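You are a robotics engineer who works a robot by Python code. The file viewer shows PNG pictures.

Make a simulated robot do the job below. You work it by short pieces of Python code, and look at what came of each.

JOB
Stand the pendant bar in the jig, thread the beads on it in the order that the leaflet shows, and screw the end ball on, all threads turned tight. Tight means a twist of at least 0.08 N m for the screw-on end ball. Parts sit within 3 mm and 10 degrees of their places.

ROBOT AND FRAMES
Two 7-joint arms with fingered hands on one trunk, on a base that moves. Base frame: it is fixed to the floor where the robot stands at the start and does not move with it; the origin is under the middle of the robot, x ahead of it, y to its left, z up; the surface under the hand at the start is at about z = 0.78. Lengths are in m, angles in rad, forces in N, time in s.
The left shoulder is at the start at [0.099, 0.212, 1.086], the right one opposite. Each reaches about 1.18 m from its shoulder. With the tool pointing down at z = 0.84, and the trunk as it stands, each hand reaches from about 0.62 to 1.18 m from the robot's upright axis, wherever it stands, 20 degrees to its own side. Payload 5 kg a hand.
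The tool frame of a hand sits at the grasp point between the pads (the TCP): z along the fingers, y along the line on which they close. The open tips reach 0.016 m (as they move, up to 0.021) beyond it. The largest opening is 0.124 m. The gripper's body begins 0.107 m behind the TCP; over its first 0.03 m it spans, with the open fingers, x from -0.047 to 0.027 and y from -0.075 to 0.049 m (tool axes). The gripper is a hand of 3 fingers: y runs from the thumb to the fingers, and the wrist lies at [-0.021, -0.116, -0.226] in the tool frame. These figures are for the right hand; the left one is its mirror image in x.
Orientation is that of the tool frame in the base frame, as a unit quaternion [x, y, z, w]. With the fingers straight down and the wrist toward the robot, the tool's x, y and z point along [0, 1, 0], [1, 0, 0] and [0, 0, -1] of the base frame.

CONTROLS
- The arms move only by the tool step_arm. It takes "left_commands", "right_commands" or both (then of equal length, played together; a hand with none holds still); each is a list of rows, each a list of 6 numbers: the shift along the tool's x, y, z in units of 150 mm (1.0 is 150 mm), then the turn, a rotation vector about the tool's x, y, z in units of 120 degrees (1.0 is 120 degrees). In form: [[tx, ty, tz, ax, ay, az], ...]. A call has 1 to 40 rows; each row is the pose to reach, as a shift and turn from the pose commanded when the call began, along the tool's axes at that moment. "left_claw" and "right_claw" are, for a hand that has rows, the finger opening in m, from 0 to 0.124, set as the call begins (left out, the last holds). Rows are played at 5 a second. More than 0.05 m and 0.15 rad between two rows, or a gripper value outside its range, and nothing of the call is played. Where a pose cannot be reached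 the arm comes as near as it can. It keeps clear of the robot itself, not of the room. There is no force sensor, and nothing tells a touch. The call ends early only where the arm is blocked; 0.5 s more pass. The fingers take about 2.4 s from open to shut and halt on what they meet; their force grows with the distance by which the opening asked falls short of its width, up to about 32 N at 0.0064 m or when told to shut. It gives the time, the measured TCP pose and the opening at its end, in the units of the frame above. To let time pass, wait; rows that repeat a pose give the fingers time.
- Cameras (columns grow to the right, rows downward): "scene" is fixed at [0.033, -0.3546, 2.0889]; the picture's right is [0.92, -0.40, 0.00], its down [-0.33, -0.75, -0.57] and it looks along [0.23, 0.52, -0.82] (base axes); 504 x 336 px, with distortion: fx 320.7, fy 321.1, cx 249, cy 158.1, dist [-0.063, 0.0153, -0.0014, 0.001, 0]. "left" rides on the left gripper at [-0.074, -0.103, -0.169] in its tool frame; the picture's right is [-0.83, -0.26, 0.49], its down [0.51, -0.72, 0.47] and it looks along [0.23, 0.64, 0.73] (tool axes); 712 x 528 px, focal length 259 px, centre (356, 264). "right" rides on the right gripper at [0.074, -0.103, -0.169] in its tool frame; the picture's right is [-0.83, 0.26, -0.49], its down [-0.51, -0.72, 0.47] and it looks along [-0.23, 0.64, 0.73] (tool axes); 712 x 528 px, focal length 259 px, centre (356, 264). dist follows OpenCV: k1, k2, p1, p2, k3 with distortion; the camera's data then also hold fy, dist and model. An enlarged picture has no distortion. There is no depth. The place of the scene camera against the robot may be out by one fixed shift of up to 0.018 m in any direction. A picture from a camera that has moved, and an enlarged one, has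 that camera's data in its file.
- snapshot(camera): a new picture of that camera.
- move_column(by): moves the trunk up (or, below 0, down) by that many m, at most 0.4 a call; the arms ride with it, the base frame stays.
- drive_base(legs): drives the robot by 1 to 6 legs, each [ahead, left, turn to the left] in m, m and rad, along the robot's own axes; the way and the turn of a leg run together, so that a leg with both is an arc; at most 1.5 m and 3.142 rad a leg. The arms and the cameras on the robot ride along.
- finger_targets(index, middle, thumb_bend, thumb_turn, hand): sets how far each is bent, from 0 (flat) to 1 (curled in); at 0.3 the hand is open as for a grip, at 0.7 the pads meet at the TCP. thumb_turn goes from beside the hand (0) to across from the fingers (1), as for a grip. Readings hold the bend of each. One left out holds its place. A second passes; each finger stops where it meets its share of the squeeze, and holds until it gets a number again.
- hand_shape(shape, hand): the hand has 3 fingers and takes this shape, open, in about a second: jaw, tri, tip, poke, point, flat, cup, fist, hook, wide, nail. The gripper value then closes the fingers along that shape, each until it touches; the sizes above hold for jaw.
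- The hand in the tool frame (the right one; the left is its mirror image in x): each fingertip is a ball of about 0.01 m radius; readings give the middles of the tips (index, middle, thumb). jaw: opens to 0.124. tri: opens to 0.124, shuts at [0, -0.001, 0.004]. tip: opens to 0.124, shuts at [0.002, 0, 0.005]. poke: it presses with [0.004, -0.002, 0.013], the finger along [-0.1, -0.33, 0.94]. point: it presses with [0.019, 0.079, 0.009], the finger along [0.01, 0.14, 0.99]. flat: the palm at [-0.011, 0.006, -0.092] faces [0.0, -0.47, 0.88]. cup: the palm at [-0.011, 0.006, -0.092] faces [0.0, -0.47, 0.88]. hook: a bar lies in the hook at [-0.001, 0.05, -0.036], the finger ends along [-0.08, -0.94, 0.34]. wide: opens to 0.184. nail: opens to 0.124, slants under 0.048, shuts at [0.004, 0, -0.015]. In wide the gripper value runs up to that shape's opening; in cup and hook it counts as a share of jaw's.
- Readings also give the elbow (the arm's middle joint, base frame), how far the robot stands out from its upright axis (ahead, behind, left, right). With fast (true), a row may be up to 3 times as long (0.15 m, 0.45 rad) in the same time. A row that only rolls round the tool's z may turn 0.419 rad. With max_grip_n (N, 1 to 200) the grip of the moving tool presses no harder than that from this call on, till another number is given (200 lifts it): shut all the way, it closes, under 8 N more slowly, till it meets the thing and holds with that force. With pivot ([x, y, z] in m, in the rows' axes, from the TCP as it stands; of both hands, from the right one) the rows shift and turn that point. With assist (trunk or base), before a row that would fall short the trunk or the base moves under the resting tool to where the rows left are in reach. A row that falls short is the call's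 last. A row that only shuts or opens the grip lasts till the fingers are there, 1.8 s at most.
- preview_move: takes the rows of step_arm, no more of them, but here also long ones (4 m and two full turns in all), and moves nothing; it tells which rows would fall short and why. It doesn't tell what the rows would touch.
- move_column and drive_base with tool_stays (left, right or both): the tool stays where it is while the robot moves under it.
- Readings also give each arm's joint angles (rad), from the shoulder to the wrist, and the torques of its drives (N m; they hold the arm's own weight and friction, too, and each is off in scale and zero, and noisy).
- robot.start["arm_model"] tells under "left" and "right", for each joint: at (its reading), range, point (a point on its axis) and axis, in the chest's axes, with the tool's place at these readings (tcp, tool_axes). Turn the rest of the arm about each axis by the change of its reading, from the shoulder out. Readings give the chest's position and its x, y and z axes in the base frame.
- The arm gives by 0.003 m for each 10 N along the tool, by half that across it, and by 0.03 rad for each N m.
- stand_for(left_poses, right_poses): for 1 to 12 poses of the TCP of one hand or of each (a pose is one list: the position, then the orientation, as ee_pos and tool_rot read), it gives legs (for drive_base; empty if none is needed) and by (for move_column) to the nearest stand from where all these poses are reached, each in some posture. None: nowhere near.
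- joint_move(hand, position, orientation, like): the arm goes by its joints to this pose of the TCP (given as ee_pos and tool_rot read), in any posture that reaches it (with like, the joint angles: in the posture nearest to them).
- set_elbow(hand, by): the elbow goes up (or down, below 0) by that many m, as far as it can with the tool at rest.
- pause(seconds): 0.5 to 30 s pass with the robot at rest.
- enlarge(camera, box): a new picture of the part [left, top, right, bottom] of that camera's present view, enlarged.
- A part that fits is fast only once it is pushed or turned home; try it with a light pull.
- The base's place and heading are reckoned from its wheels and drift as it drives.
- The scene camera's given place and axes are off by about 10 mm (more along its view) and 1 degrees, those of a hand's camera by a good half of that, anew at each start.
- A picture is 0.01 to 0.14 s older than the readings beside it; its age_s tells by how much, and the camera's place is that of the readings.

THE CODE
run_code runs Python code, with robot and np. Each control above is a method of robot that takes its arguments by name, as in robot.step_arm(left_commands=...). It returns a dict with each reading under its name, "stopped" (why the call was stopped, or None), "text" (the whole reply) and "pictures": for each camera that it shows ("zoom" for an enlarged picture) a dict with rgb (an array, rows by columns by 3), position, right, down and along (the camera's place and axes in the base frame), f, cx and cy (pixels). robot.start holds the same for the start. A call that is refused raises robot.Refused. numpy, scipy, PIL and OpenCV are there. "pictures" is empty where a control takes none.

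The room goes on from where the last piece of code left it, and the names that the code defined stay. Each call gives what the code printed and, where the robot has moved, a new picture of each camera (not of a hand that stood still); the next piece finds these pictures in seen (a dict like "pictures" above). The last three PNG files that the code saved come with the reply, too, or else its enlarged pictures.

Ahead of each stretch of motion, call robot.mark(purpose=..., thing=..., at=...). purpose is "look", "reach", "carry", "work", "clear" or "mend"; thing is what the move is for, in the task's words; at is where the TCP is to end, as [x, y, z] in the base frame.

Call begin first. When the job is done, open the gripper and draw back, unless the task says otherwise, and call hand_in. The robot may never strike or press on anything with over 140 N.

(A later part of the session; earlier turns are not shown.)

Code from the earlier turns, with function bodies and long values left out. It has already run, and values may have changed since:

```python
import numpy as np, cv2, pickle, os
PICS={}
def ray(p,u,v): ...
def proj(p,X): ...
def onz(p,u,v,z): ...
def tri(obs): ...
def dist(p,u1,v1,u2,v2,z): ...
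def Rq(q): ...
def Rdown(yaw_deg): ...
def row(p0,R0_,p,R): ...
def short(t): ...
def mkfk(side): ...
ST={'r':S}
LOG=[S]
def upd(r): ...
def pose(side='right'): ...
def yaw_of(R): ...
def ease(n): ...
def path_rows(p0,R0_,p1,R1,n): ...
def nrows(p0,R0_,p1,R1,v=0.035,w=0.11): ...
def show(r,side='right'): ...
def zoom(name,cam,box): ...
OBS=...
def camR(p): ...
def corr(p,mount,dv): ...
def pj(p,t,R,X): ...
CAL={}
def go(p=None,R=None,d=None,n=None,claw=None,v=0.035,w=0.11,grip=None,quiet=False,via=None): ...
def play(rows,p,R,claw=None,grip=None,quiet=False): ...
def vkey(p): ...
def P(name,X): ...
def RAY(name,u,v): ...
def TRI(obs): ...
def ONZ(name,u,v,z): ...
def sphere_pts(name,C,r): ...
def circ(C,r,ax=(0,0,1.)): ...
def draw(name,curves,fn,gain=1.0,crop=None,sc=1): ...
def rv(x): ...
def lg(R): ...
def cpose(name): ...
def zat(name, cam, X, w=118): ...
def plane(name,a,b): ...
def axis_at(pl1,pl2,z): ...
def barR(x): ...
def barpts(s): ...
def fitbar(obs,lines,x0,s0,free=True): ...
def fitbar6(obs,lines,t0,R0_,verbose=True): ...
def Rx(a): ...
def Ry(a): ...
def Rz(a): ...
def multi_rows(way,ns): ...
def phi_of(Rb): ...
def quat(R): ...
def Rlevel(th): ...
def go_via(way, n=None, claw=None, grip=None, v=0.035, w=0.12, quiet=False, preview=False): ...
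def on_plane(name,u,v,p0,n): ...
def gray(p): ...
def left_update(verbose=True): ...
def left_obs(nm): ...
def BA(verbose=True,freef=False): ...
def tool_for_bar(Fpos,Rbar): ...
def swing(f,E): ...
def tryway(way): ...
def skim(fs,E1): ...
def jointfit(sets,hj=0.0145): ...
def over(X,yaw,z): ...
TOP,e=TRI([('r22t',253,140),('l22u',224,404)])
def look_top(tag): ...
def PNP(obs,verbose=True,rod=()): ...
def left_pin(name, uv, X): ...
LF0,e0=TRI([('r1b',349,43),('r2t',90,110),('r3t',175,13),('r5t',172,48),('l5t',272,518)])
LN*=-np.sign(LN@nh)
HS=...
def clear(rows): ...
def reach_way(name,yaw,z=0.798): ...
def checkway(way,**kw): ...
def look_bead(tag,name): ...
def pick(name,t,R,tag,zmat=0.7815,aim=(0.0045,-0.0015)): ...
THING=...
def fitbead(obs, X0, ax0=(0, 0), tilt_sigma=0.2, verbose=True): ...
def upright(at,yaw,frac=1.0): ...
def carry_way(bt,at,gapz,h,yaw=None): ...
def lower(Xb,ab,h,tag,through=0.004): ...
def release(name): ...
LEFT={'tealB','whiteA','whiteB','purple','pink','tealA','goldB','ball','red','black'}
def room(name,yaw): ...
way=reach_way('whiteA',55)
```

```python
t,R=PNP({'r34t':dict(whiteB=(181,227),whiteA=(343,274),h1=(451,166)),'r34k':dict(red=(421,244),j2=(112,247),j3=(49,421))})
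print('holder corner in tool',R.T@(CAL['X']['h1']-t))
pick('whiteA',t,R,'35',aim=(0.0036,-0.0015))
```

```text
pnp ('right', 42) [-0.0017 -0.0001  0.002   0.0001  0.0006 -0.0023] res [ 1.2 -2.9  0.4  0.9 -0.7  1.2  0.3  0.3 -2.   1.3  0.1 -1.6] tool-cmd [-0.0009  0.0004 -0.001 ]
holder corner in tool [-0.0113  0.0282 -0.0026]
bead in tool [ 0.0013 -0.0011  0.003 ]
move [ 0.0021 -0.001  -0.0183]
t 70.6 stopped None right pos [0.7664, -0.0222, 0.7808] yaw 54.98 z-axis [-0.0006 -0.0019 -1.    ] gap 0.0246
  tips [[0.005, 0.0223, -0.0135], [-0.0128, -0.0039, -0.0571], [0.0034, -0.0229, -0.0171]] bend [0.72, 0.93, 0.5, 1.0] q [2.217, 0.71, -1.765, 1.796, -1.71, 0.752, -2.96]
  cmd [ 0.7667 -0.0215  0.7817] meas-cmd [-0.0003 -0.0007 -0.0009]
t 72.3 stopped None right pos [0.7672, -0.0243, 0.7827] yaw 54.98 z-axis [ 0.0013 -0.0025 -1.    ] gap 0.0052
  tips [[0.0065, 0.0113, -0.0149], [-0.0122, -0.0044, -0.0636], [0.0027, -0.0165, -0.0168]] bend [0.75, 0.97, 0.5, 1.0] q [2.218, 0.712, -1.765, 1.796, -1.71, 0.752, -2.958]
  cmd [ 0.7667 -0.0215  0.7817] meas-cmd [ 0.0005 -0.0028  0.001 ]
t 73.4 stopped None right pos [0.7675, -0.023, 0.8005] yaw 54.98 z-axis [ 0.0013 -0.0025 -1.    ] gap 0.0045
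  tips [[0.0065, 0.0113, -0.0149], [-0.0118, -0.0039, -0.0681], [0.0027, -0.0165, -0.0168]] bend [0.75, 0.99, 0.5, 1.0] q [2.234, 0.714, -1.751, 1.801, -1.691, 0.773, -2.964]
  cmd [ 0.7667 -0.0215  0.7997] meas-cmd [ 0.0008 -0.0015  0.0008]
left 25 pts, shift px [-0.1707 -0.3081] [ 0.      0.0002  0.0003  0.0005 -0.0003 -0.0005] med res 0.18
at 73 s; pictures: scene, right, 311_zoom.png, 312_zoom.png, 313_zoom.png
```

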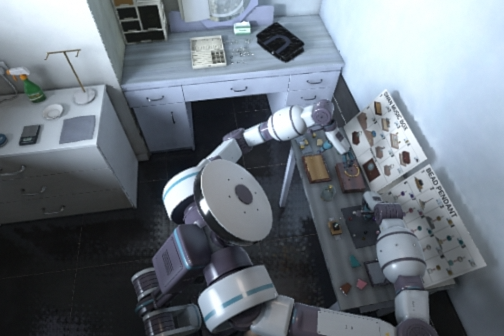

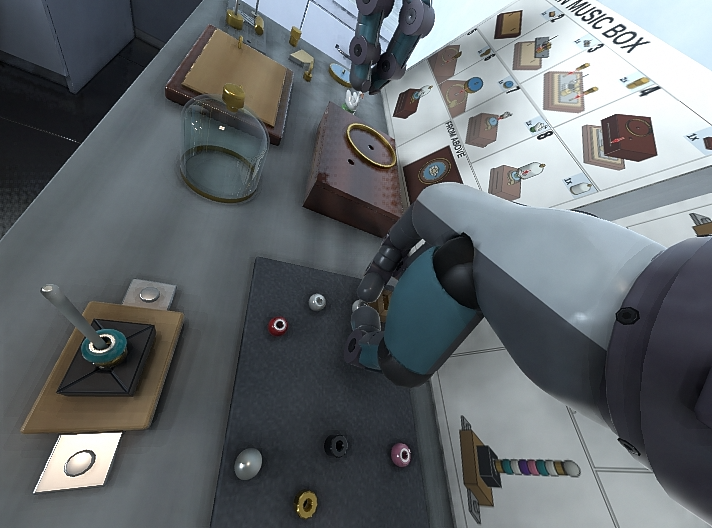

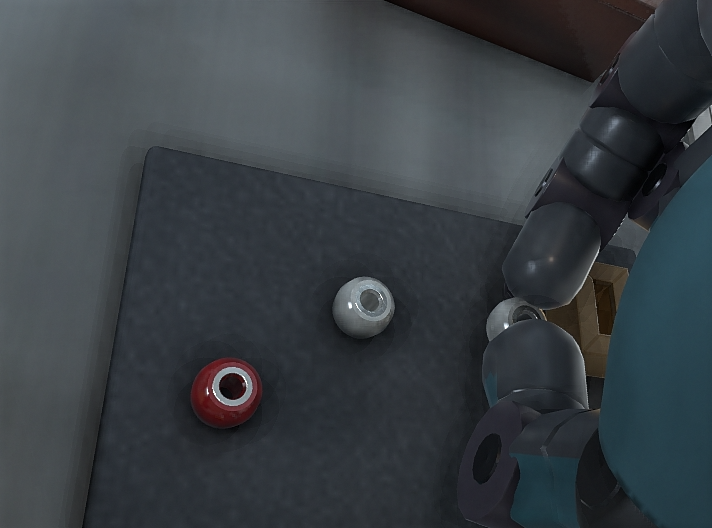

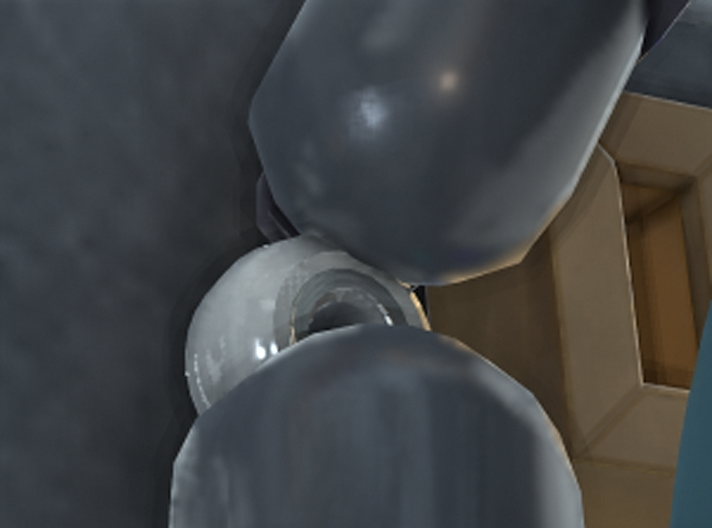

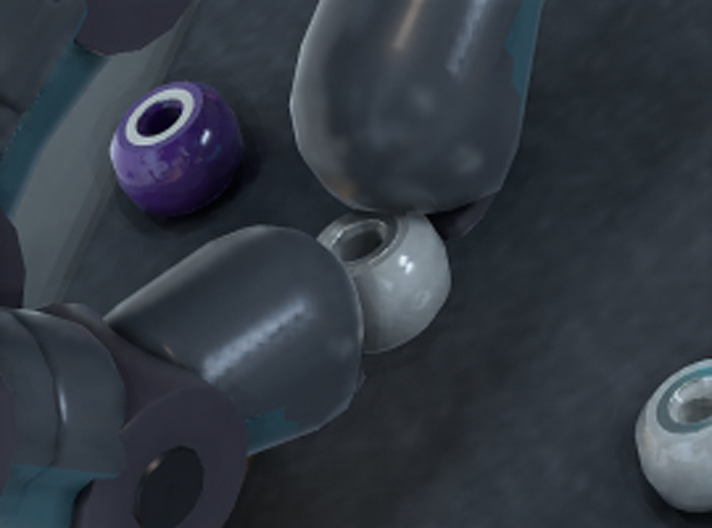

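```python
t,R=PNP({'r35k':dict(red=(232,386),whiteB=(371,301),h1=(588,279))})
BO=[('r35t',0.0041,0,[(290,330),(299,296),(322,274),(347,268),(382,281),(405,310)]),('r35t',-0.0068,0.0044,[(186,360),(200,302),(240,256),(290,237),(197,410),(425,320)]),
('l35t',0.0041,0,[(330,250),(350,222),(385,213),(397,230),(380,257),(350,268)]),('l35t',0,0,[(361,241)]),('l35t',-0.0068,0.0044,[(370,353),(410,338),(440,305),(451,270),(438,230),(320,236)])]
Xb,ab=fitbead(BO,CAL['X']['whiteA']+[0,0,0.016]);bt=R.T@(Xb-t);at=R.T@ab;print('in tool',bt,'axis',at)
way=carry_way(bt,at,0.004,0.0088)
if np.degrees(np.arccos(-at[2]))<18 and checkway(way,v=0.03):
    r=go_via(way,v=0.03);look_top('36')
```

```text
pnp ('right', 45) [ 0.0011  0.0014 -0.0006  0.0004 -0.0005  0.007 ] res [  0.4   2.5   1.8  -0.2 -11.4 -18.5] tool-cmd [ 0.0013  0.0004 -0.0019]
res [ 0.9  0.3 -0.4 -0.2  0.2  0.1  1.   0.5  0.3 -0.3  1.1 -0.1 -1.   1.  -0.7 -3.1  0.  -0.3  2.  -0.4 -0.1 -2.9 -3.3 -1.9 -1.3  1.6]
in tool [ 0.0056 -0.0051 -0.0149] axis [-0.102  -0.1097 -0.9887]
11 every row is in reach 
 bar mm [91. 84. 77. 69. 62. 47. 27. 17. 17. 16. 11.] 
 leaflet mm 59.0
t 76.0 stopped None right pos [0.6167, -0.0383, 0.887] yaw 4.98 z-axis [-0.0952 -0.1103 -0.9893] gap 0.0048
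  tips [[0.0054, 0.0104, -0.0141], [-0.0118, -0.0039, -0.0681], [0.0027, -0.0165, -0.0168]] bend [0.75, 0.99, 0.5, 1.0] q [2.519, 0.667, -1.801, 2.257, -1.953, 1.443, -1.63]
  cmd [ 0.617  -0.038   0.8867] meas-cmd [-0.0003 -0.0003  0.0003]
left 22 pts, shift px [ 0.081  -0.2875] [-0.0002 -0.      0.0001  0.0003 -0.0004  0.0004] med res 0.13
at 76 s; pictures: scene, right, 318_zoom.png, 319_zoom.png, 320_zoom.png
```

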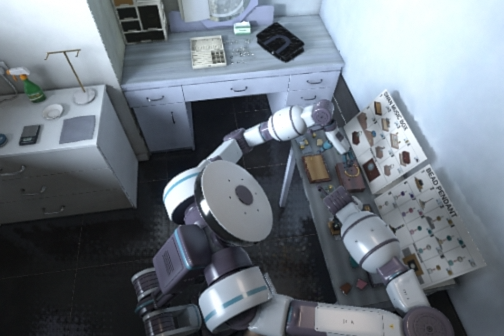

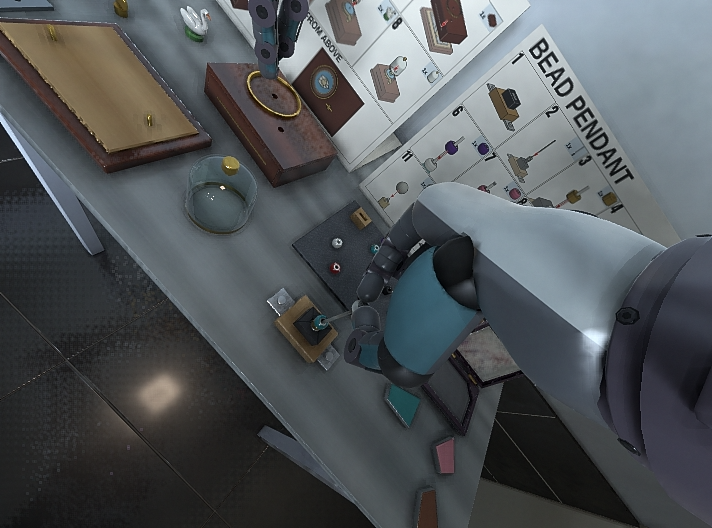

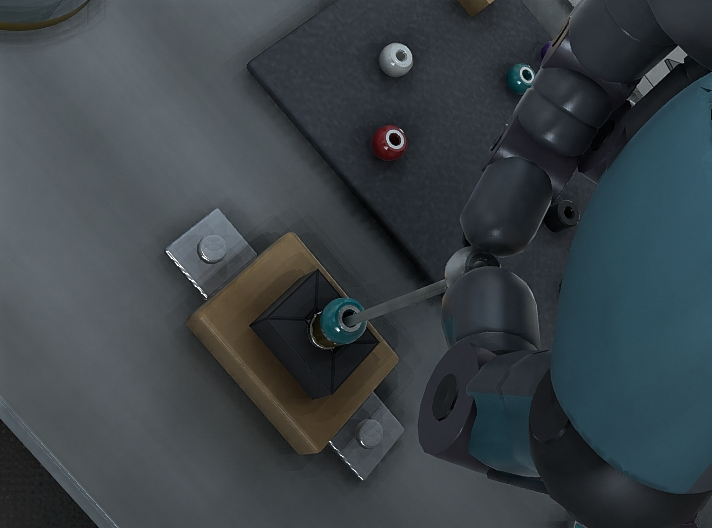

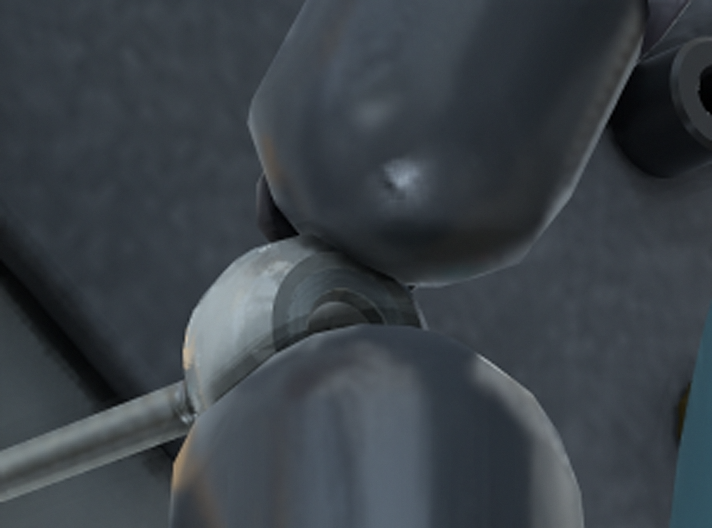

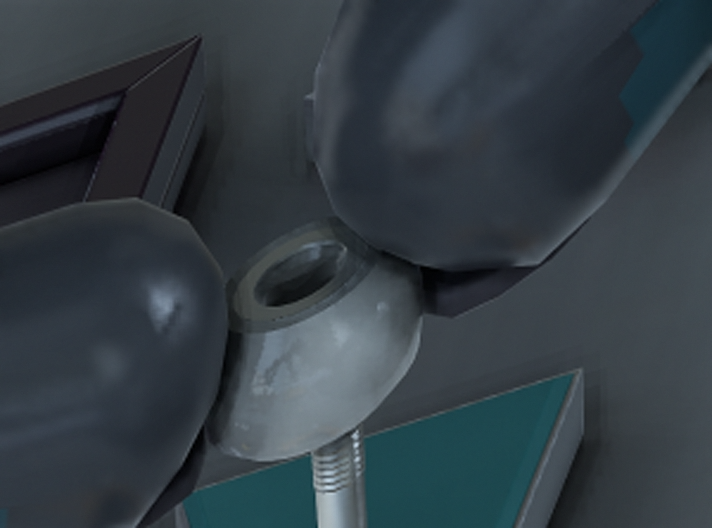

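```python
OBS.pop('r35k',None)
t,R=PNP({'r36k':dict(j1=(266,319),j2=(315,269),j3=(378,342),j4=(331,394),red=(395,139),whiteB=(401,56),tealA=(526,74))},rod=[('r36t',0,477),('r36t',180,410)])
print('rod in left',P('l36t',TOP),P('l36t',TOP-[0,0,0.006]))
BO=[('r36t',0.0041,0,[(287,335),(297,296),(321,272),(347,267),(382,282),(404,312)]),('r36t',0.0027,0,[(308,325),(320,300),(345,290),(372,303),(384,322)]),('r36t',-0.0068,0.0044,[(183,355),(197,302),(238,256),(290,237),(194,410),(424,322)]),
('l36t',0.0041,0,[(236,300),(260,260),(300,232),(340,226),(363,248),(340,280),(295,312),(255,322)]),('l36t',0,0,[(300,275)]),('l36t',-0.0068,0.0044,[(209,430),(422,290),(418,345),(392,392),(228,457)])]
Xb,ab=fitbead(BO,TOP+[0,0,0.011]);print('in tool',R.T@(Xb-t),'axis',ab,'bottom - top',Xb-ab*0.0088-TOP,'middle - top',Xb-ab*0.0044-TOP)
def showfit(n,Xb,ab,fn='o1.png'): draw(n,[(circ(Xb,0.0041,ab),(0,255,0)),(sphere_pts(n,Xb-ab*0.0044,0.0068),(0,255,0)),(circ(Xb-ab*0.0088,0.0027,ab),(255,0,0)),(circ(Xb-ab*0.0088,0.005,ab),(255,255,0)),(np.array([TOP-[0,0,0.01],TOP]),(255,0,255))],fn,gain=1.6)
showfit('l36t',Xb,ab);showfit('r36t',Xb,ab,'o2.png')
zoom('l36m','left',[368,112,486,200]);draw('l36m',[(CAL['X'][h],(255,0,0)) for h in ('h1','h2','h3','h4','red','black','tealA','purple','pink','whiteB','goldB','ball')],'o3.png',gain=1.4)
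```

```text
pnp ('right', 46) [-0.0001 -0.0006  0.001  -0.0014  0.0005 -0.0005] res [-0.4 -0.5  2.3  0.4  0.1  0.3  0.   1.4 -0.6  0.1 -0.4 -0.9  0.4  0.7  0.1  0.3] tool-cmd [ 0.0011 -0.0011  0.0006]
rod in left [337.4279 420.2102] [342.5999 507.3921]
res [ 0.1 -1.8 -1.3  0.3  1.9  2.2 -0.1 -0.6  0.4  1.1  0.8  0.6  0.4  0.5  0.5  0.6  2.3 -4.  -0.5  1.5  0.1  0.1  0.2  1.4  0.8 -2.5 -0.7 -0.7  1.2  2.4  1.7
  1.1]
in tool [ 0.005  -0.0035 -0.0125] axis [0.0508 0.0238 0.9984] bottom - top [ 0.0015 -0.0012  0.0013] middle - top [ 0.0017 -0.0011  0.0057]
at 76 s; pictures: o1.png, o2.png, o3.png
```

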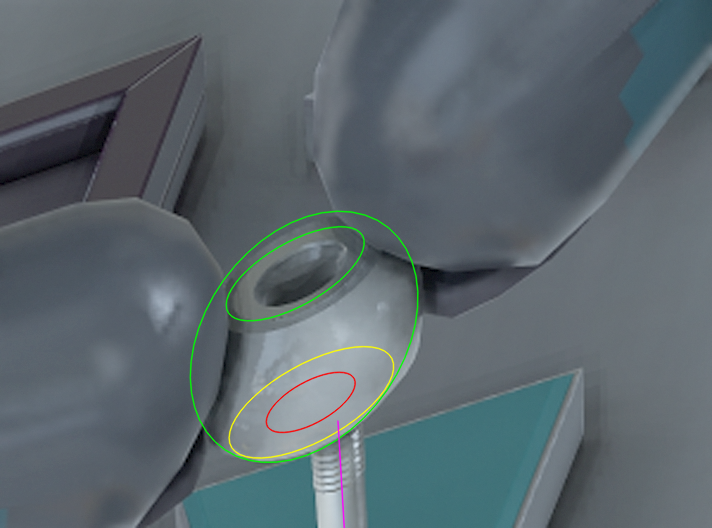

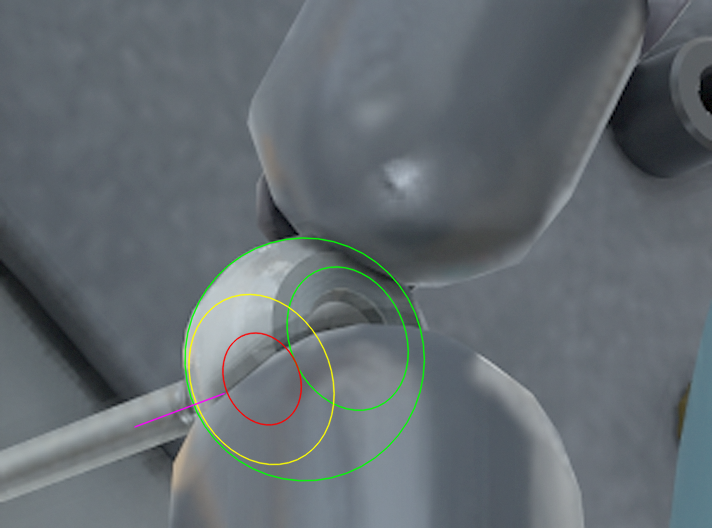

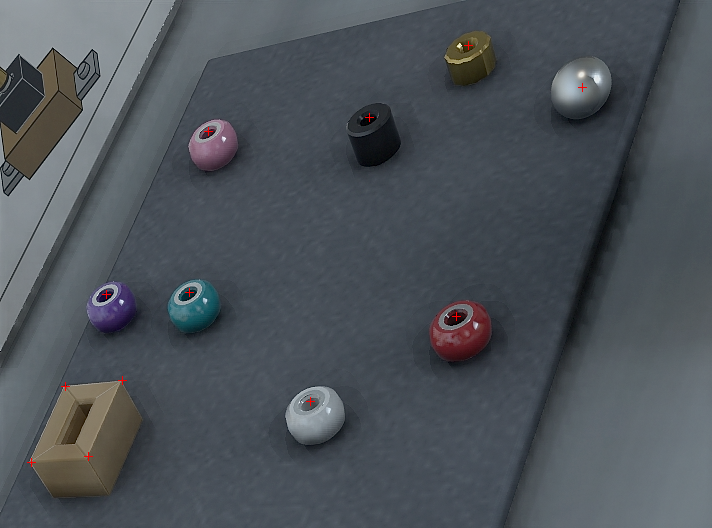

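```python
r=go(d=[-0.0016,0.0012,0.0003],n=1);look_top('37')
```

```text
t 76.4 stopped None right pos [0.6158, -0.0388, 0.8872] yaw 4.98 z-axis [-0.0952 -0.1103 -0.9893] gap 0.0048
  tips [[0.0054, 0.0104, -0.0141], [-0.0118, -0.0039, -0.0681], [0.0027, -0.0165, -0.0168]] bend [0.75, 0.99, 0.5, 1.0] q [2.52, 0.665, -1.798, 2.258, -1.95, 1.445, -1.628]
  cmd [ 0.6154 -0.0368  0.887 ] meas-cmd [ 0.0004 -0.002   0.0002]
left 22 pts, shift px [-0.3067  0.8753] [-0.0002  0.0001  0.0003 -0.0002  0.0001  0.0003] med res 0.10
at 76 s; pictures: scene, 325_zoom.png, 326_zoom.png, 327_zoom.png
```

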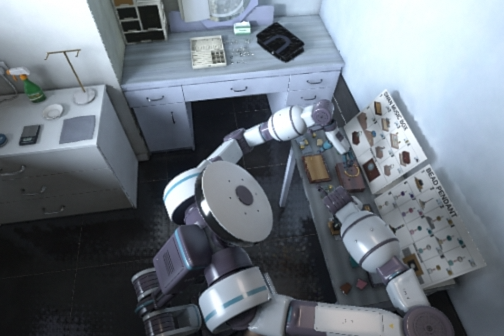

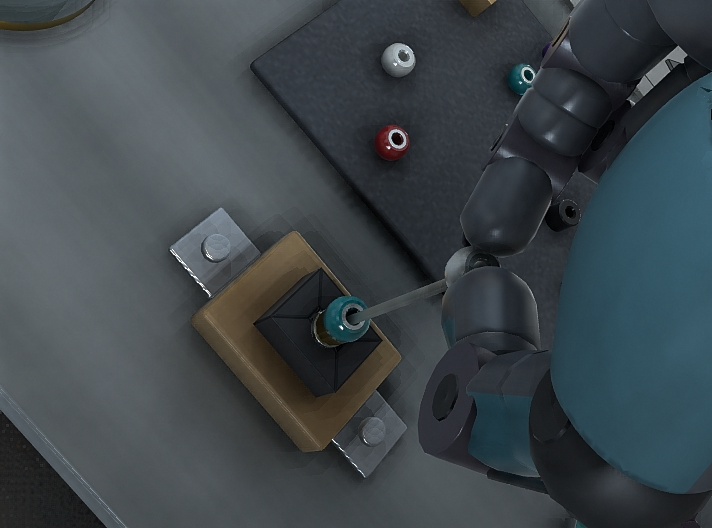

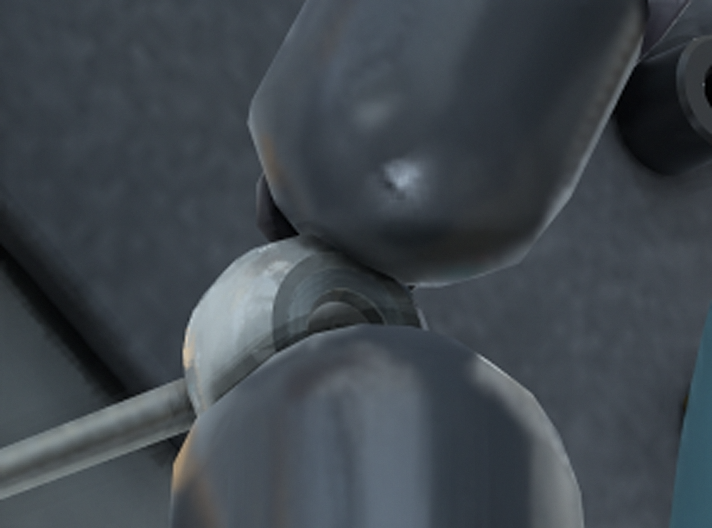

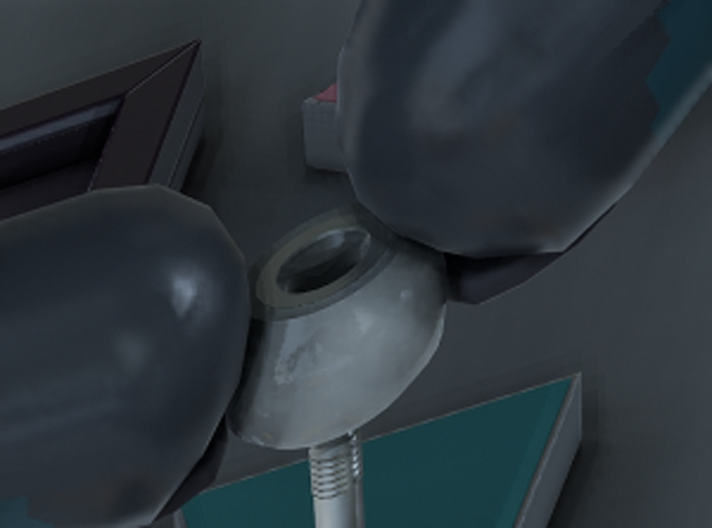

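```python
def shifted(BO,ren,dl): return [(ren[n],r_,h,[(u+(dl[0] if n[0]=='l' else 0),v+(dl[1] if n[0]=='l' else 0)) for u,v in pts]) for n,r_,h,pts in BO]
t,R=PNP({'r37k':dict(j1=(270,318),j2=(319,268),j3=(382,340),j4=(335,392),red=(398,139),whiteB=(403,56),tealA=(529,75))},rod=[('r37t',0,474),('r37t',180,407)])
print('rod in left',P('l37t',TOP),P('l37t',TOP-[0,0,0.006]))
Xb,ab=fitbead(shifted(BO,{'r36t':'r37t','l36t':'l37t'},(23,-14)),TOP+[0,0,0.011]);e=Xb-ab*0.0088-TOP;print('in tool',R.T@(Xb-t),'axis',ab,'bottom - top',e)
if np.linalg.norm(e[:2])<0.0012: lower(Xb,ab,0.0088,'38',through=0.003)
```

```text
pnp ('right', 47) [ 0.001   0.0009  0.0006  0.0006 -0.0005  0.0001] res [-0.1 -1.4  2.1  0.  -0.5  0.6 -0.2  1.2 -0.6 -0.1  0.6 -0.6 -0.5  0.2 -0.2  0.3] tool-cmd [ 0.0012 -0.0012  0.0008]
rod in left [335.9438 426.4921] [341.0888 513.5022]
res [ 1.1 -1.3 -1.5 -0.4  1.1  1.3  0.8 -0.4 -0.2  0.2 -0.1  1.1  0.8  0.5  0.1  1.2  1.5 -2.2  0.8  2.3  0.1 -2.2 -1.2  0.5  0.5 -0.4 -0.7 -0.2 -0.4  0.7  0.2
  1.2]
in tool [ 0.0051 -0.0037 -0.013 ] axis [0.0567 0.0213 0.9982] bottom - top [-0.0003  0.      0.0024]
move [ 0.0001 -0.0001 -0.0142]
t 77.7 stopped None right pos [0.616, -0.0383, 0.8733] yaw 4.81 z-axis [-0.0953 -0.1102 -0.9893] gap 0.0048
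  tips [[0.0054, 0.0104, -0.0141], [-0.0118, -0.0039, -0.0681], [0.0027, -0.0165, -0.0168]] bend [0.75, 0.99, 0.5, 1.0] q [2.499, 0.663, -1.81, 2.262, -1.979, 1.44, -1.618]
  cmd [ 0.6155 -0.0369  0.8728] meas-cmd [ 0.0005 -0.0014  0.0005]
at 78 s; pictures: scene, right, 330_zoom.png, 331_zoom.png
```

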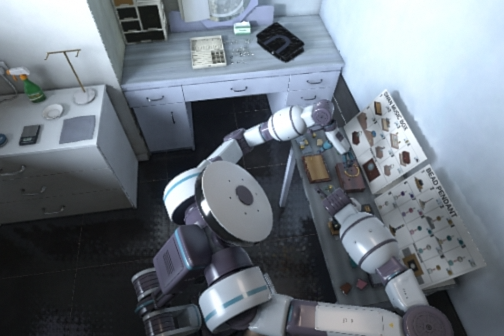

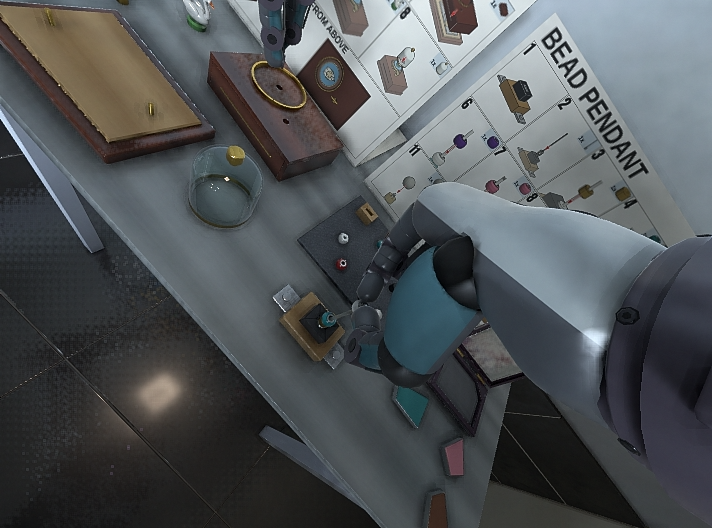

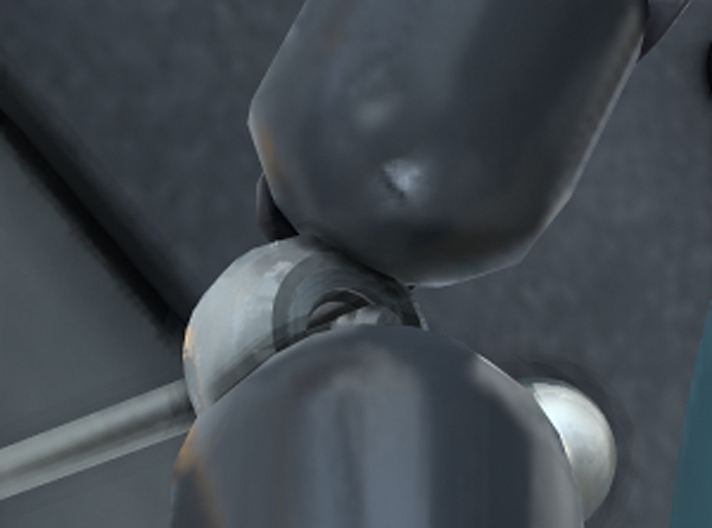

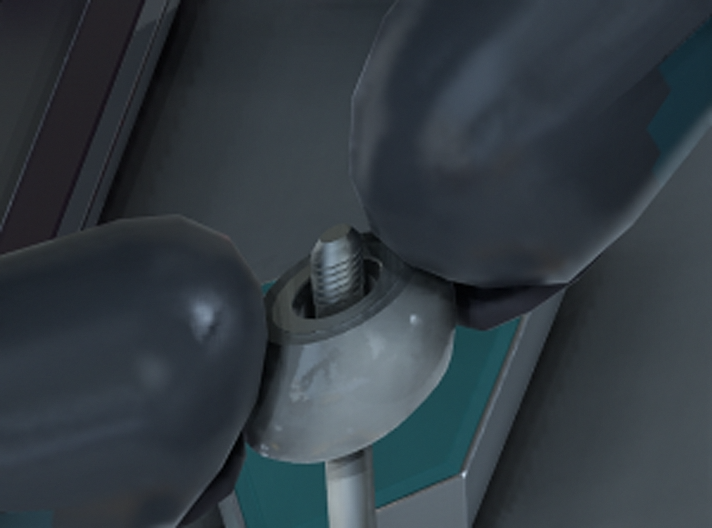

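```python
release('whiteA')
zoom('l39t','left',[450,45,590,160])
def final_clear(name,yaw):
    p,R=over(CAL['X'][name],yaw,0.7805);C=p+HS[:,:3]@R.T
    return round(((C-LF0)@LN-HS[:,3]).min()*1000)
for y in (35,42,48,54): print(y,room('purple',y),'leaflet',final_clear('purple',y))
way=reach_way('purple',46);tryway(way+[(way[-1][0]-[0,0,0.02],way[-1][1],2)]);checkway(way)
```

```text
t 79.2 stopped None right pos [0.6168, -0.038, 0.8731] yaw 4.81 z-axis [-0.0968 -0.1088 -0.9893] gap 0.0243
  tips [[0.0052, 0.0217, -0.0142], [-0.0121, -0.0058, -0.0569], [0.003, -0.0229, -0.0168]] bend [0.72, 0.93, 0.5, 1.0] q [2.498, 0.663, -1.812, 2.262, -1.981, 1.44, -1.616]
  cmd [ 0.6155 -0.0369  0.8728] meas-cmd [ 0.0013 -0.0011  0.0003]
35 [(5, 'tealA'), (16, 'pink'), (18, 'h3')] leaflet -1
42 [(7, 'tealA'), (12, 'pink'), (15, 'h3')] leaflet 1
48 [(8, 'tealA'), (9, 'pink'), (12, 'h3')] leaflet 3
54 [(8, 'h3'), (9, 'pink'), (9, 'tealA')] leaflet 6
13 every row is in reach
11 every row is in reach 
 bar mm [  8.  18.  16.  18.  34.  54.  80. 112. 134. 141. 139.] 
 leaflet mm 12.0
at 79 s; pictures: scene, right, 334_zoom.png
```

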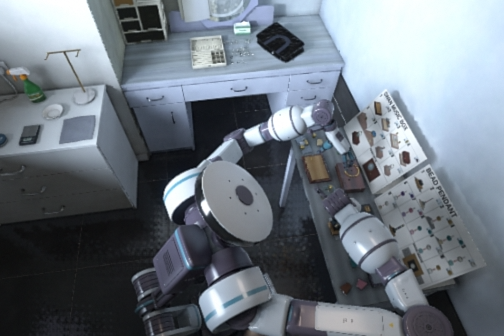

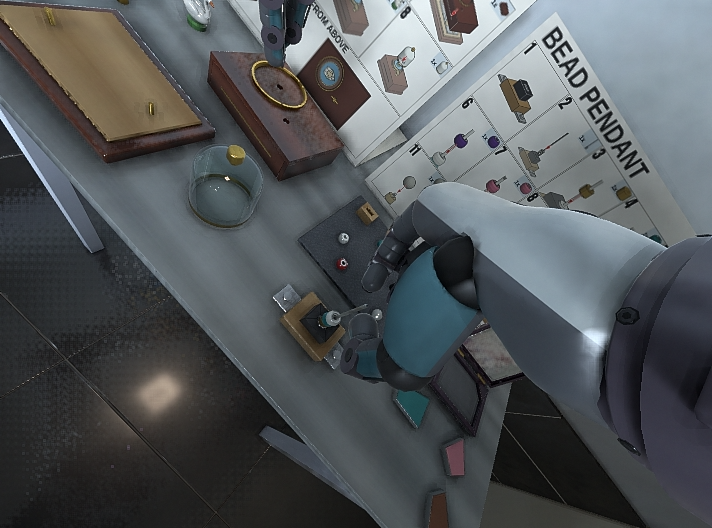

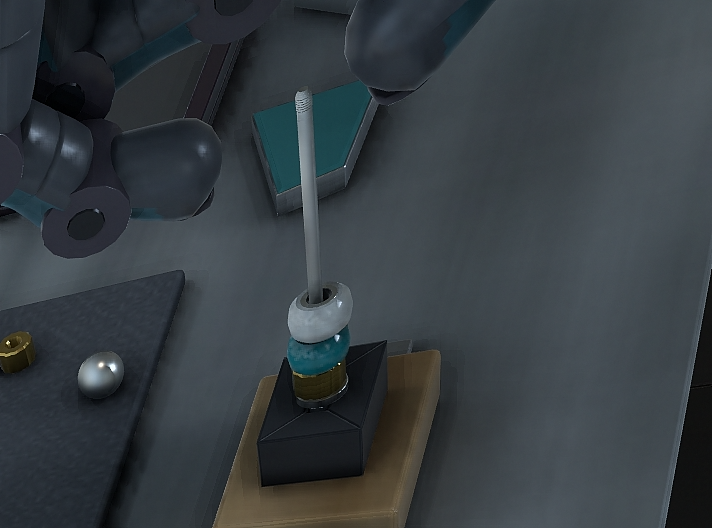

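```python
way=reach_way('purple',53,z=0.800)
pv,_=go_via(way+[(way[-1][0]-[0,0,0.021],way[-1][1],2)],preview=True);print(short(pv['text']))
if 'would fall short' not in pv['text'] and checkway(way):
    robot.mark(purpose='reach',thing='purple bead',at=[float(way[-1][0][0]),float(way[-1][0][1]),0.781])
    r=go_via(way);left_update()
    zoom('r40t','right',[240,230,400,350]);zoom('r40k','right',[200,300,420,500]);zoom('l40t','left',[310,90,450,200])
    p,R=pose();draw('l40t',[(sphere_pts('l40t',p+R@h[:3],h[3]),(255,0,0)) for h in HS[::5]],'o1.png',gain=1.6)
    draw('r40t',[],'o2.png');draw('r40k',[],'o3.png')
```

```text
right hand would fall short: row 9, 10, 11, 12, 13 (row 9: joint 7 at its end (1 is at the shoulder); short by 0.01 m and 0.035 rad; another posture of the arm reaches the last pose; with assist the robot looks for a place from which the rows are in reach)
at 79 s; pictures: scene
```

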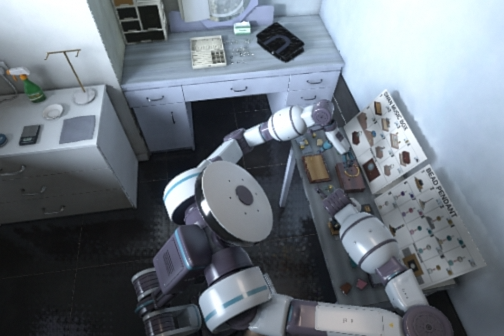

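```python
def lean_way(name,yaw,lean,z=0.800):
    way=reach_way(name,yaw,z);R1=way[-1][1];R2=R1@Ry(-lean);c=np.array([0.0042,-0.0008,-0.008])
    sh=R1@c-R2@c
    return way[:2]+[(w_[0]+sh,R2)+tuple(w_[2:]) for w_ in way[2:]]
way=lean_way('purple',47,4)
p,R=way[-1][0]-[0,0,0.0195],way[-1][1];C=p+HS[:,:3]@R.T;print('leaflet at the grip',((C-LF0)@LN-HS[:,3]).min(),R[:,2])
pv,_=go_via(way+[(way[-1][0]-[0,0,0.021],way[-1][1],2)],preview=True);print(short(pv['text']))
if 'would fall short' not in pv['text'] and checkway(way):
    robot.mark(purpose='reach',thing='purple bead',at=[float(way[-1][0][0]),float(way[-1][0][1]),0.781])
    r=go_via(way);left_update()
    zoom('r40t','right',[240,230,400,350]);zoom('r40k','right',[160,270,380,470]);zoom('l40t','left',[310,90,450,200])
    p,R=pose();draw('l40t',[(sphere_pts('l40t',p+R@h[:3],h[3]),(255,0,0)) for h in HS[[0,5,11,18,23,29,36,41,47]]],'o1.png',gain=1.6)
    draw('r40t',[],'o2.png');draw('r40k',[],'o3.png')
```

```text
leaflet at the grip 0.00607932283324767 [ 0.051  -0.0476 -0.9976]
every row is in reach
11 every row is in reach 
 bar mm [  8.  18.  16.  17.  33.  53.  79. 110. 132. 136. 134.] 
 leaflet mm 16.0
t 81.9 stopped None right pos [0.8004, -0.0745, 0.8014] yaw 46.78 z-axis [ 0.0506 -0.0459 -0.9977] gap 0.0246
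  tips [[0.0052, 0.0217, -0.0142], [-0.0121, -0.0058, -0.0569], [0.003, -0.0229, -0.0168]] bend [0.72, 0.93, 0.5, 1.0] q [2.274, 0.759, -1.792, 1.794, -1.817, 0.782, -2.824]
  cmd [ 0.7998 -0.0731  0.8003] meas-cmd [ 0.0006 -0.0014  0.0011]
left 24 pts, shift px [ 0.2787 -0.822 ] [ 0.      0.0001  0.0004  0.0011 -0.0002  0.0001] med res 0.13
at 82 s; pictures: scene, right, o1.png, o2.png, o3.png
```

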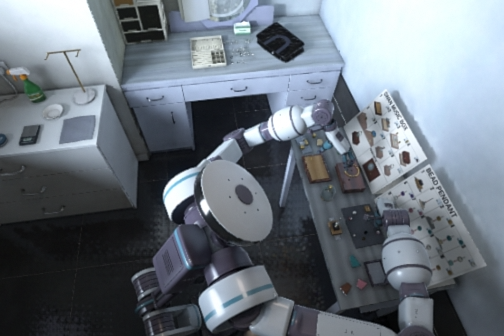

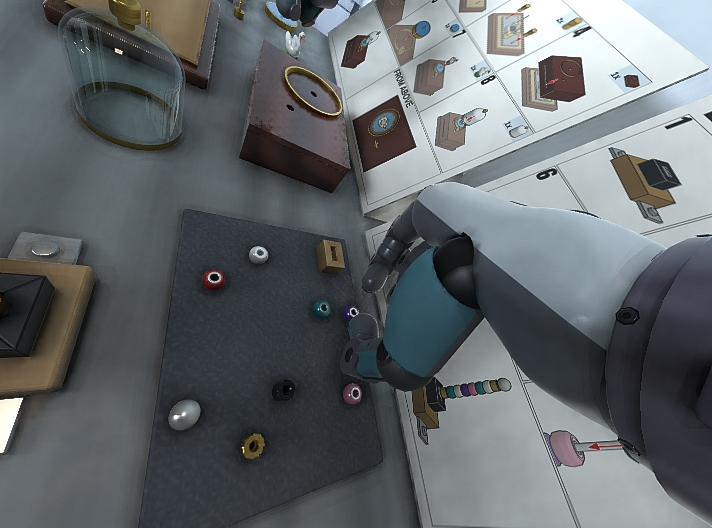

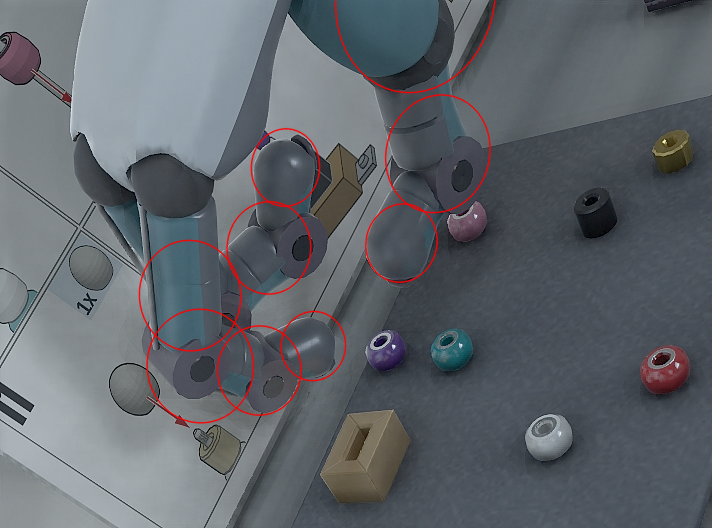

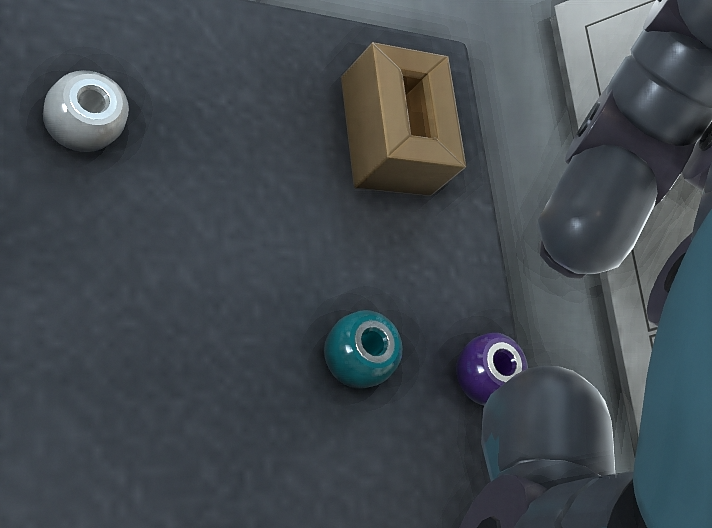

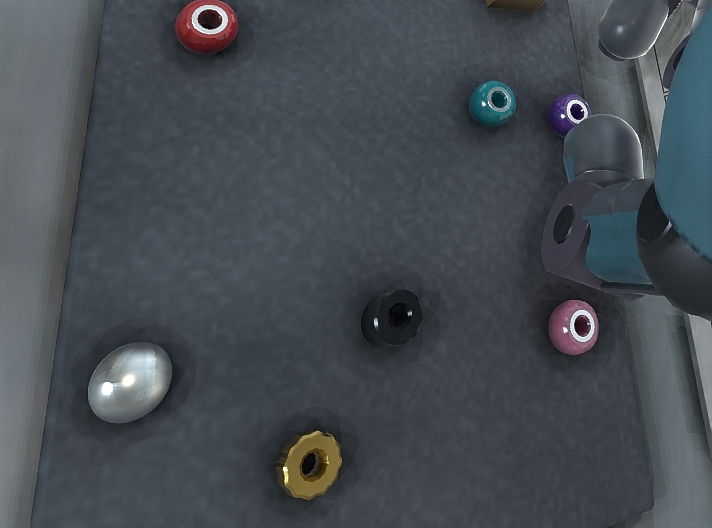

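```python
def pick(name,t,R,tag,aim=(0.0045,-0.0015,-0.0150)):
    b=R.T@(CAL['X'][name]-t);print('bead in tool',b)
    d=R@(b-np.array(aim));print('move',d)
    if np.linalg.norm(d[:2])>0.004: print('too far off');return
    go(d=d,n=3);go(n=1,claw=0.0,grip=5)
    robot.mark(purpose='carry',thing=THING[name],at=[0.616,-0.036,0.87])
    go(d=[0,0,0.018],n=3)
    left_update();Xb=CAL['X'][name]+[0,0,0.016]
    zoom('r%sk'%tag,'right',[195,225,395,425]);zoom('r%st'%tag,'right',[339,283,389,320]);zat('l%st'%tag,'left',Xb,w=45)
t,R=PNP({'r40t':dict(whiteB=(93,99),tealA=(375,341),purple=(505,361),h1=(374,43),h4=(388,158)),'r40k':dict(red=(209,19),black=(401,315),pink=(582,326),goldB=(314,465),ball=(130,382))})
pick('purple',t,R,'41',aim=(0.0045,-0.0015,-0.0146))
```

```text
pnp ('right', 50) [ 0.0002 -0.0003  0.0007 -0.0003 -0.0004  0.    ] res [ 0.2 -1.2 -0.1 -0.3  0.3  0.6 -1.   0.8 -0.2 -1.2  1.5  0.8 -1.4  1.6  1.3 -0.3 -0.3  0.   0.3 -0.2] tool-cmd [0.0008 0.     0.0007]
bead in tool [ 0.0047 -0.0017  0.0046]
move [ 0.0007 -0.0009 -0.0191]
t 82.9 stopped None right pos [0.8014, -0.0757, 0.7821] yaw 46.78 z-axis [ 0.0506 -0.0459 -0.9977] gap 0.0248
  tips [[0.0052, 0.0217, -0.0142], [-0.0121, -0.0058, -0.0569], [0.003, -0.0229, -0.0168]] bend [0.72, 0.93, 0.5, 1.0] q [2.246, 0.757, -1.798, 1.785, -1.843, 0.761, -2.82]
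  cmd [ 0.8005 -0.074   0.7812] meas-cmd [ 0.0009 -0.0017  0.0009]
t 84.6 stopped None right pos [0.8013, -0.0759, 0.7822] yaw 46.68 z-axis [ 0.0506 -0.0459 -0.9977] gap 0.0057
  tips [[0.0059, 0.0111, -0.0143], [-0.013, -0.004, -0.0636], [0.0031, -0.0148, -0.0155]] bend [0.74, 0.97, 0.5, 1.0] q [2.248, 0.757, -1.798, 1.785, -1.843, 0.763, -2.82]
  cmd [ 0.8005 -0.074   0.7812] meas-cmd [ 0.0008 -0.0019  0.001 ]
t 85.6 stopped None right pos [0.8012, -0.0751, 0.8005] yaw 46.78 z-axis [ 0.0525 -0.0466 -0.9975] gap 0.0043
  tips [[0.0059, 0.0111, -0.0143], [-0.0135, -0.0025, -0.068], [0.0031, -0.0148, -0.0155]] bend [0.75, 0.99, 0.5, 1.0] q [2.265, 0.763, -1.784, 1.792, -1.82, 0.784, -2.829]
  cmd [ 0.8005 -0.074   0.7992] meas-cmd [ 0.0007 -0.0011  0.0013]
left 26 pts, shift px [-0.5297  0.0129] [-0.0004  0.0002  0.0007  0.001  -0.0005  0.0005] med res 0.11
at 86 s; pictures: scene, right, 352_zoom.png, 353_zoom.png, 354_zoom.png
```

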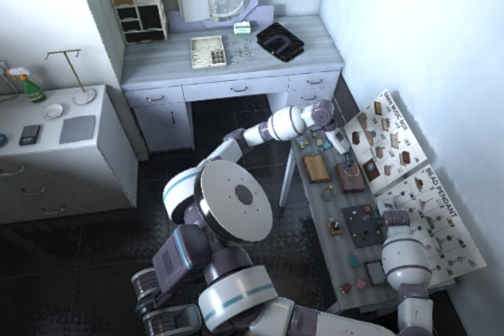

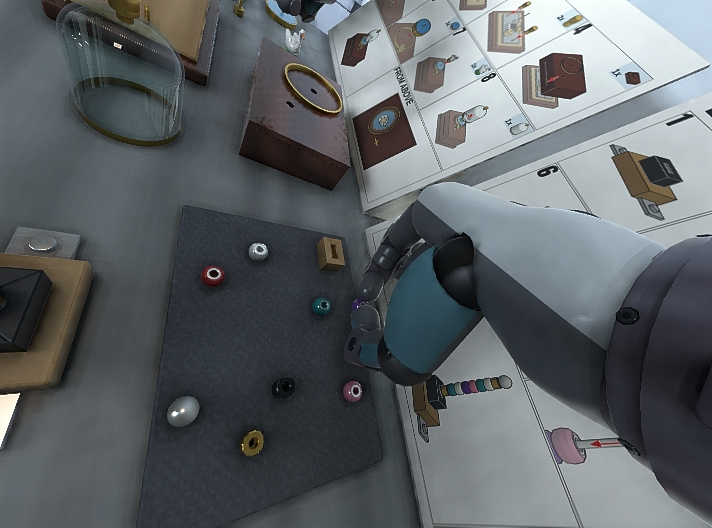

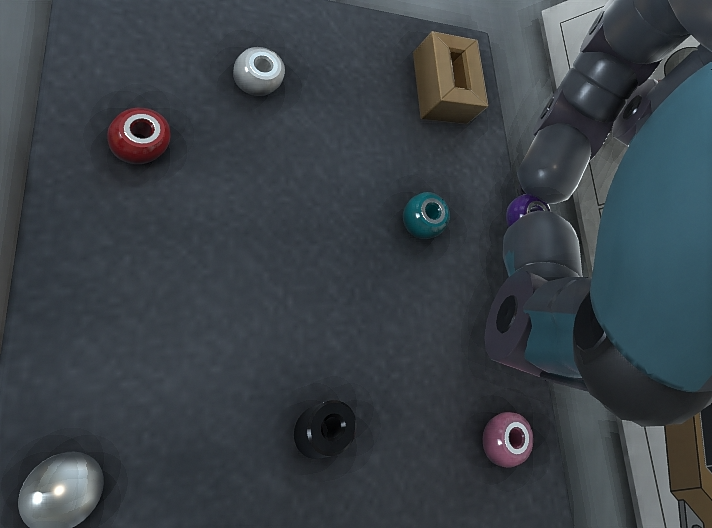

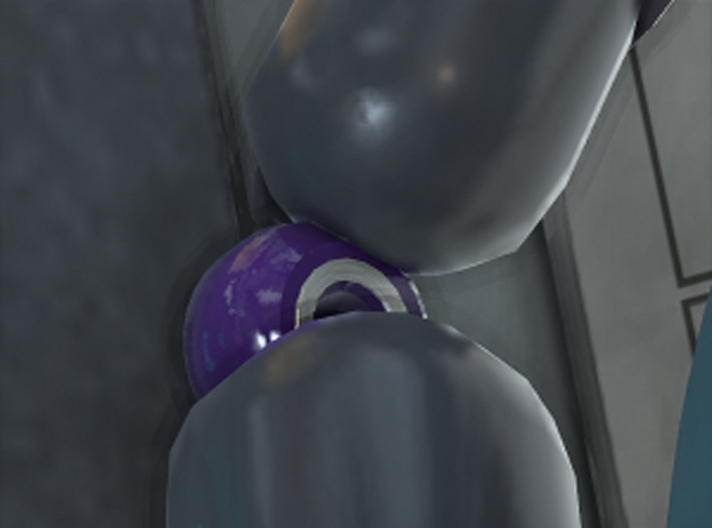

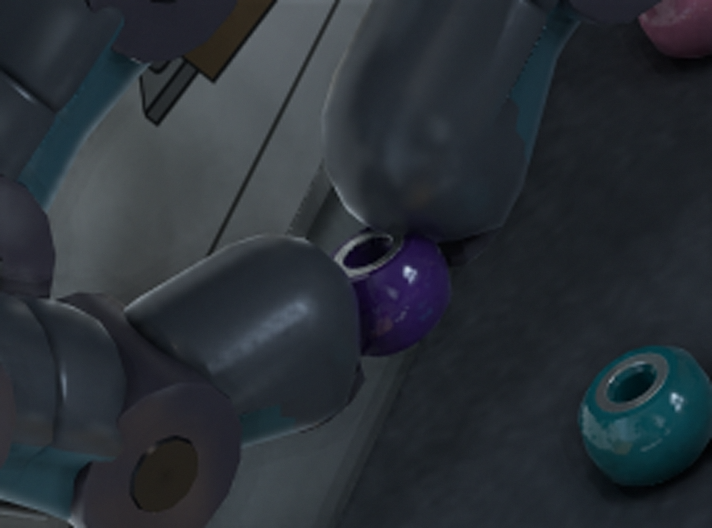

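```python
t,R=PNP({'r41k':dict(red=(142,128),whiteB=(263,64),tealA=(433,210),black=(338,427),pink=(516,438),ball=(61,491),h1=(432,31),h4=(441,99))})
BO=[('r41t',0.0041,0,[(296,320),(303,286),(324,265),(350,259),(382,272),(403,300)]),('r41t',0.0027,0,[(314,315),(324,291),(347,281),(374,293),(386,310)]),('r41t',-0.0068,0.0044,[(184,345),(198,290),(240,243),(290,223),(195,398),(426,312)]),
('l41t',0.0041,0,[(335,260),(355,238),(403,240),(385,264),(352,278)]),('l41t',0,0,[(368,252)]),('l41t',-0.0068,0.0044,[(370,356),(410,345),(440,315),(451,280),(438,243)])]
Xb,ab=fitbead(BO,CAL['X']['purple']+[0,0,0.016]);bt=R.T@(Xb-t);at=R.T@ab;print('in tool',bt,'axis',at,'tilt',np.degrees(np.arccos(-at[2])))
def sane(bt,at): return np.degrees(np.arccos(-at[2]))<18 and -0.0140<bt[2]<-0.0110 and -0.0045<bt[1]<-0.001
def carry(tag,h=0.0088):
    way=carry_way(bt,at,0.0042,h)
    if sane(bt,at) and checkway(way,v=0.03):
        go_via(way,v=0.03);look_top(tag)
carry('42')
```

```text
pnp ('right', 53) [-0.0013  0.0005  0.0003  0.0004  0.0001 -0.0013] res [ 0.4  0.5  0.3 -1.3  0.2 -0.1 -5.5  0.1  1.3 -0.5 -0.1 -0.   0.2  0.6  0.   0.4] tool-cmd [ 0.0005 -0.001  -0.0001]
res [-0.1 -0.2 -1.2 -1.  -0.1  0.1  1.   0.8  0.  -0.2 -0.2  1.3  0.6  0.1  0.4  1.7  1.4  1.   1.1 -1.5  0.   0.4  1.4 -0.2  0.1 -2.4 -2.3 -0.9 -0.7]
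in tool [ 0.005  -0.0032 -0.0131] axis [-0.1623 -0.0996 -0.9817] tilt 10.976618252100389
11 every row is in reach 
 bar mm [131. 123. 113.  96.  73.  50.  28.  20.  20.  18.  14.] 
 leaflet mm 18.0
t 88.2 stopped None right pos [0.6156, -0.0389, 0.8896] yaw 4.57 z-axis [-0.0839 -0.1742 -0.9811] gap 0.0042
  tips [[0.0059, 0.0111, -0.0143], [-0.0135, -0.0025, -0.068], [0.0031, -0.0148, -0.0155]] bend [0.75, 0.99, 0.5, 1.0] q [2.506, 0.634, -1.777, 2.251, -1.955, 1.52, -1.644]
  cmd [ 0.6155 -0.0381  0.8893] meas-cmd [ 0.0001 -0.0008  0.0003]
left 22 pts, shift px [-0.1431 -0.5177] [ 0.0001  0.0002  0.0001  0.0002  0.0005 -0.0001] med res 0.13
at 88 s; pictures: scene, right, 359_zoom.png, 360_zoom.png, 361_zoom.png
```

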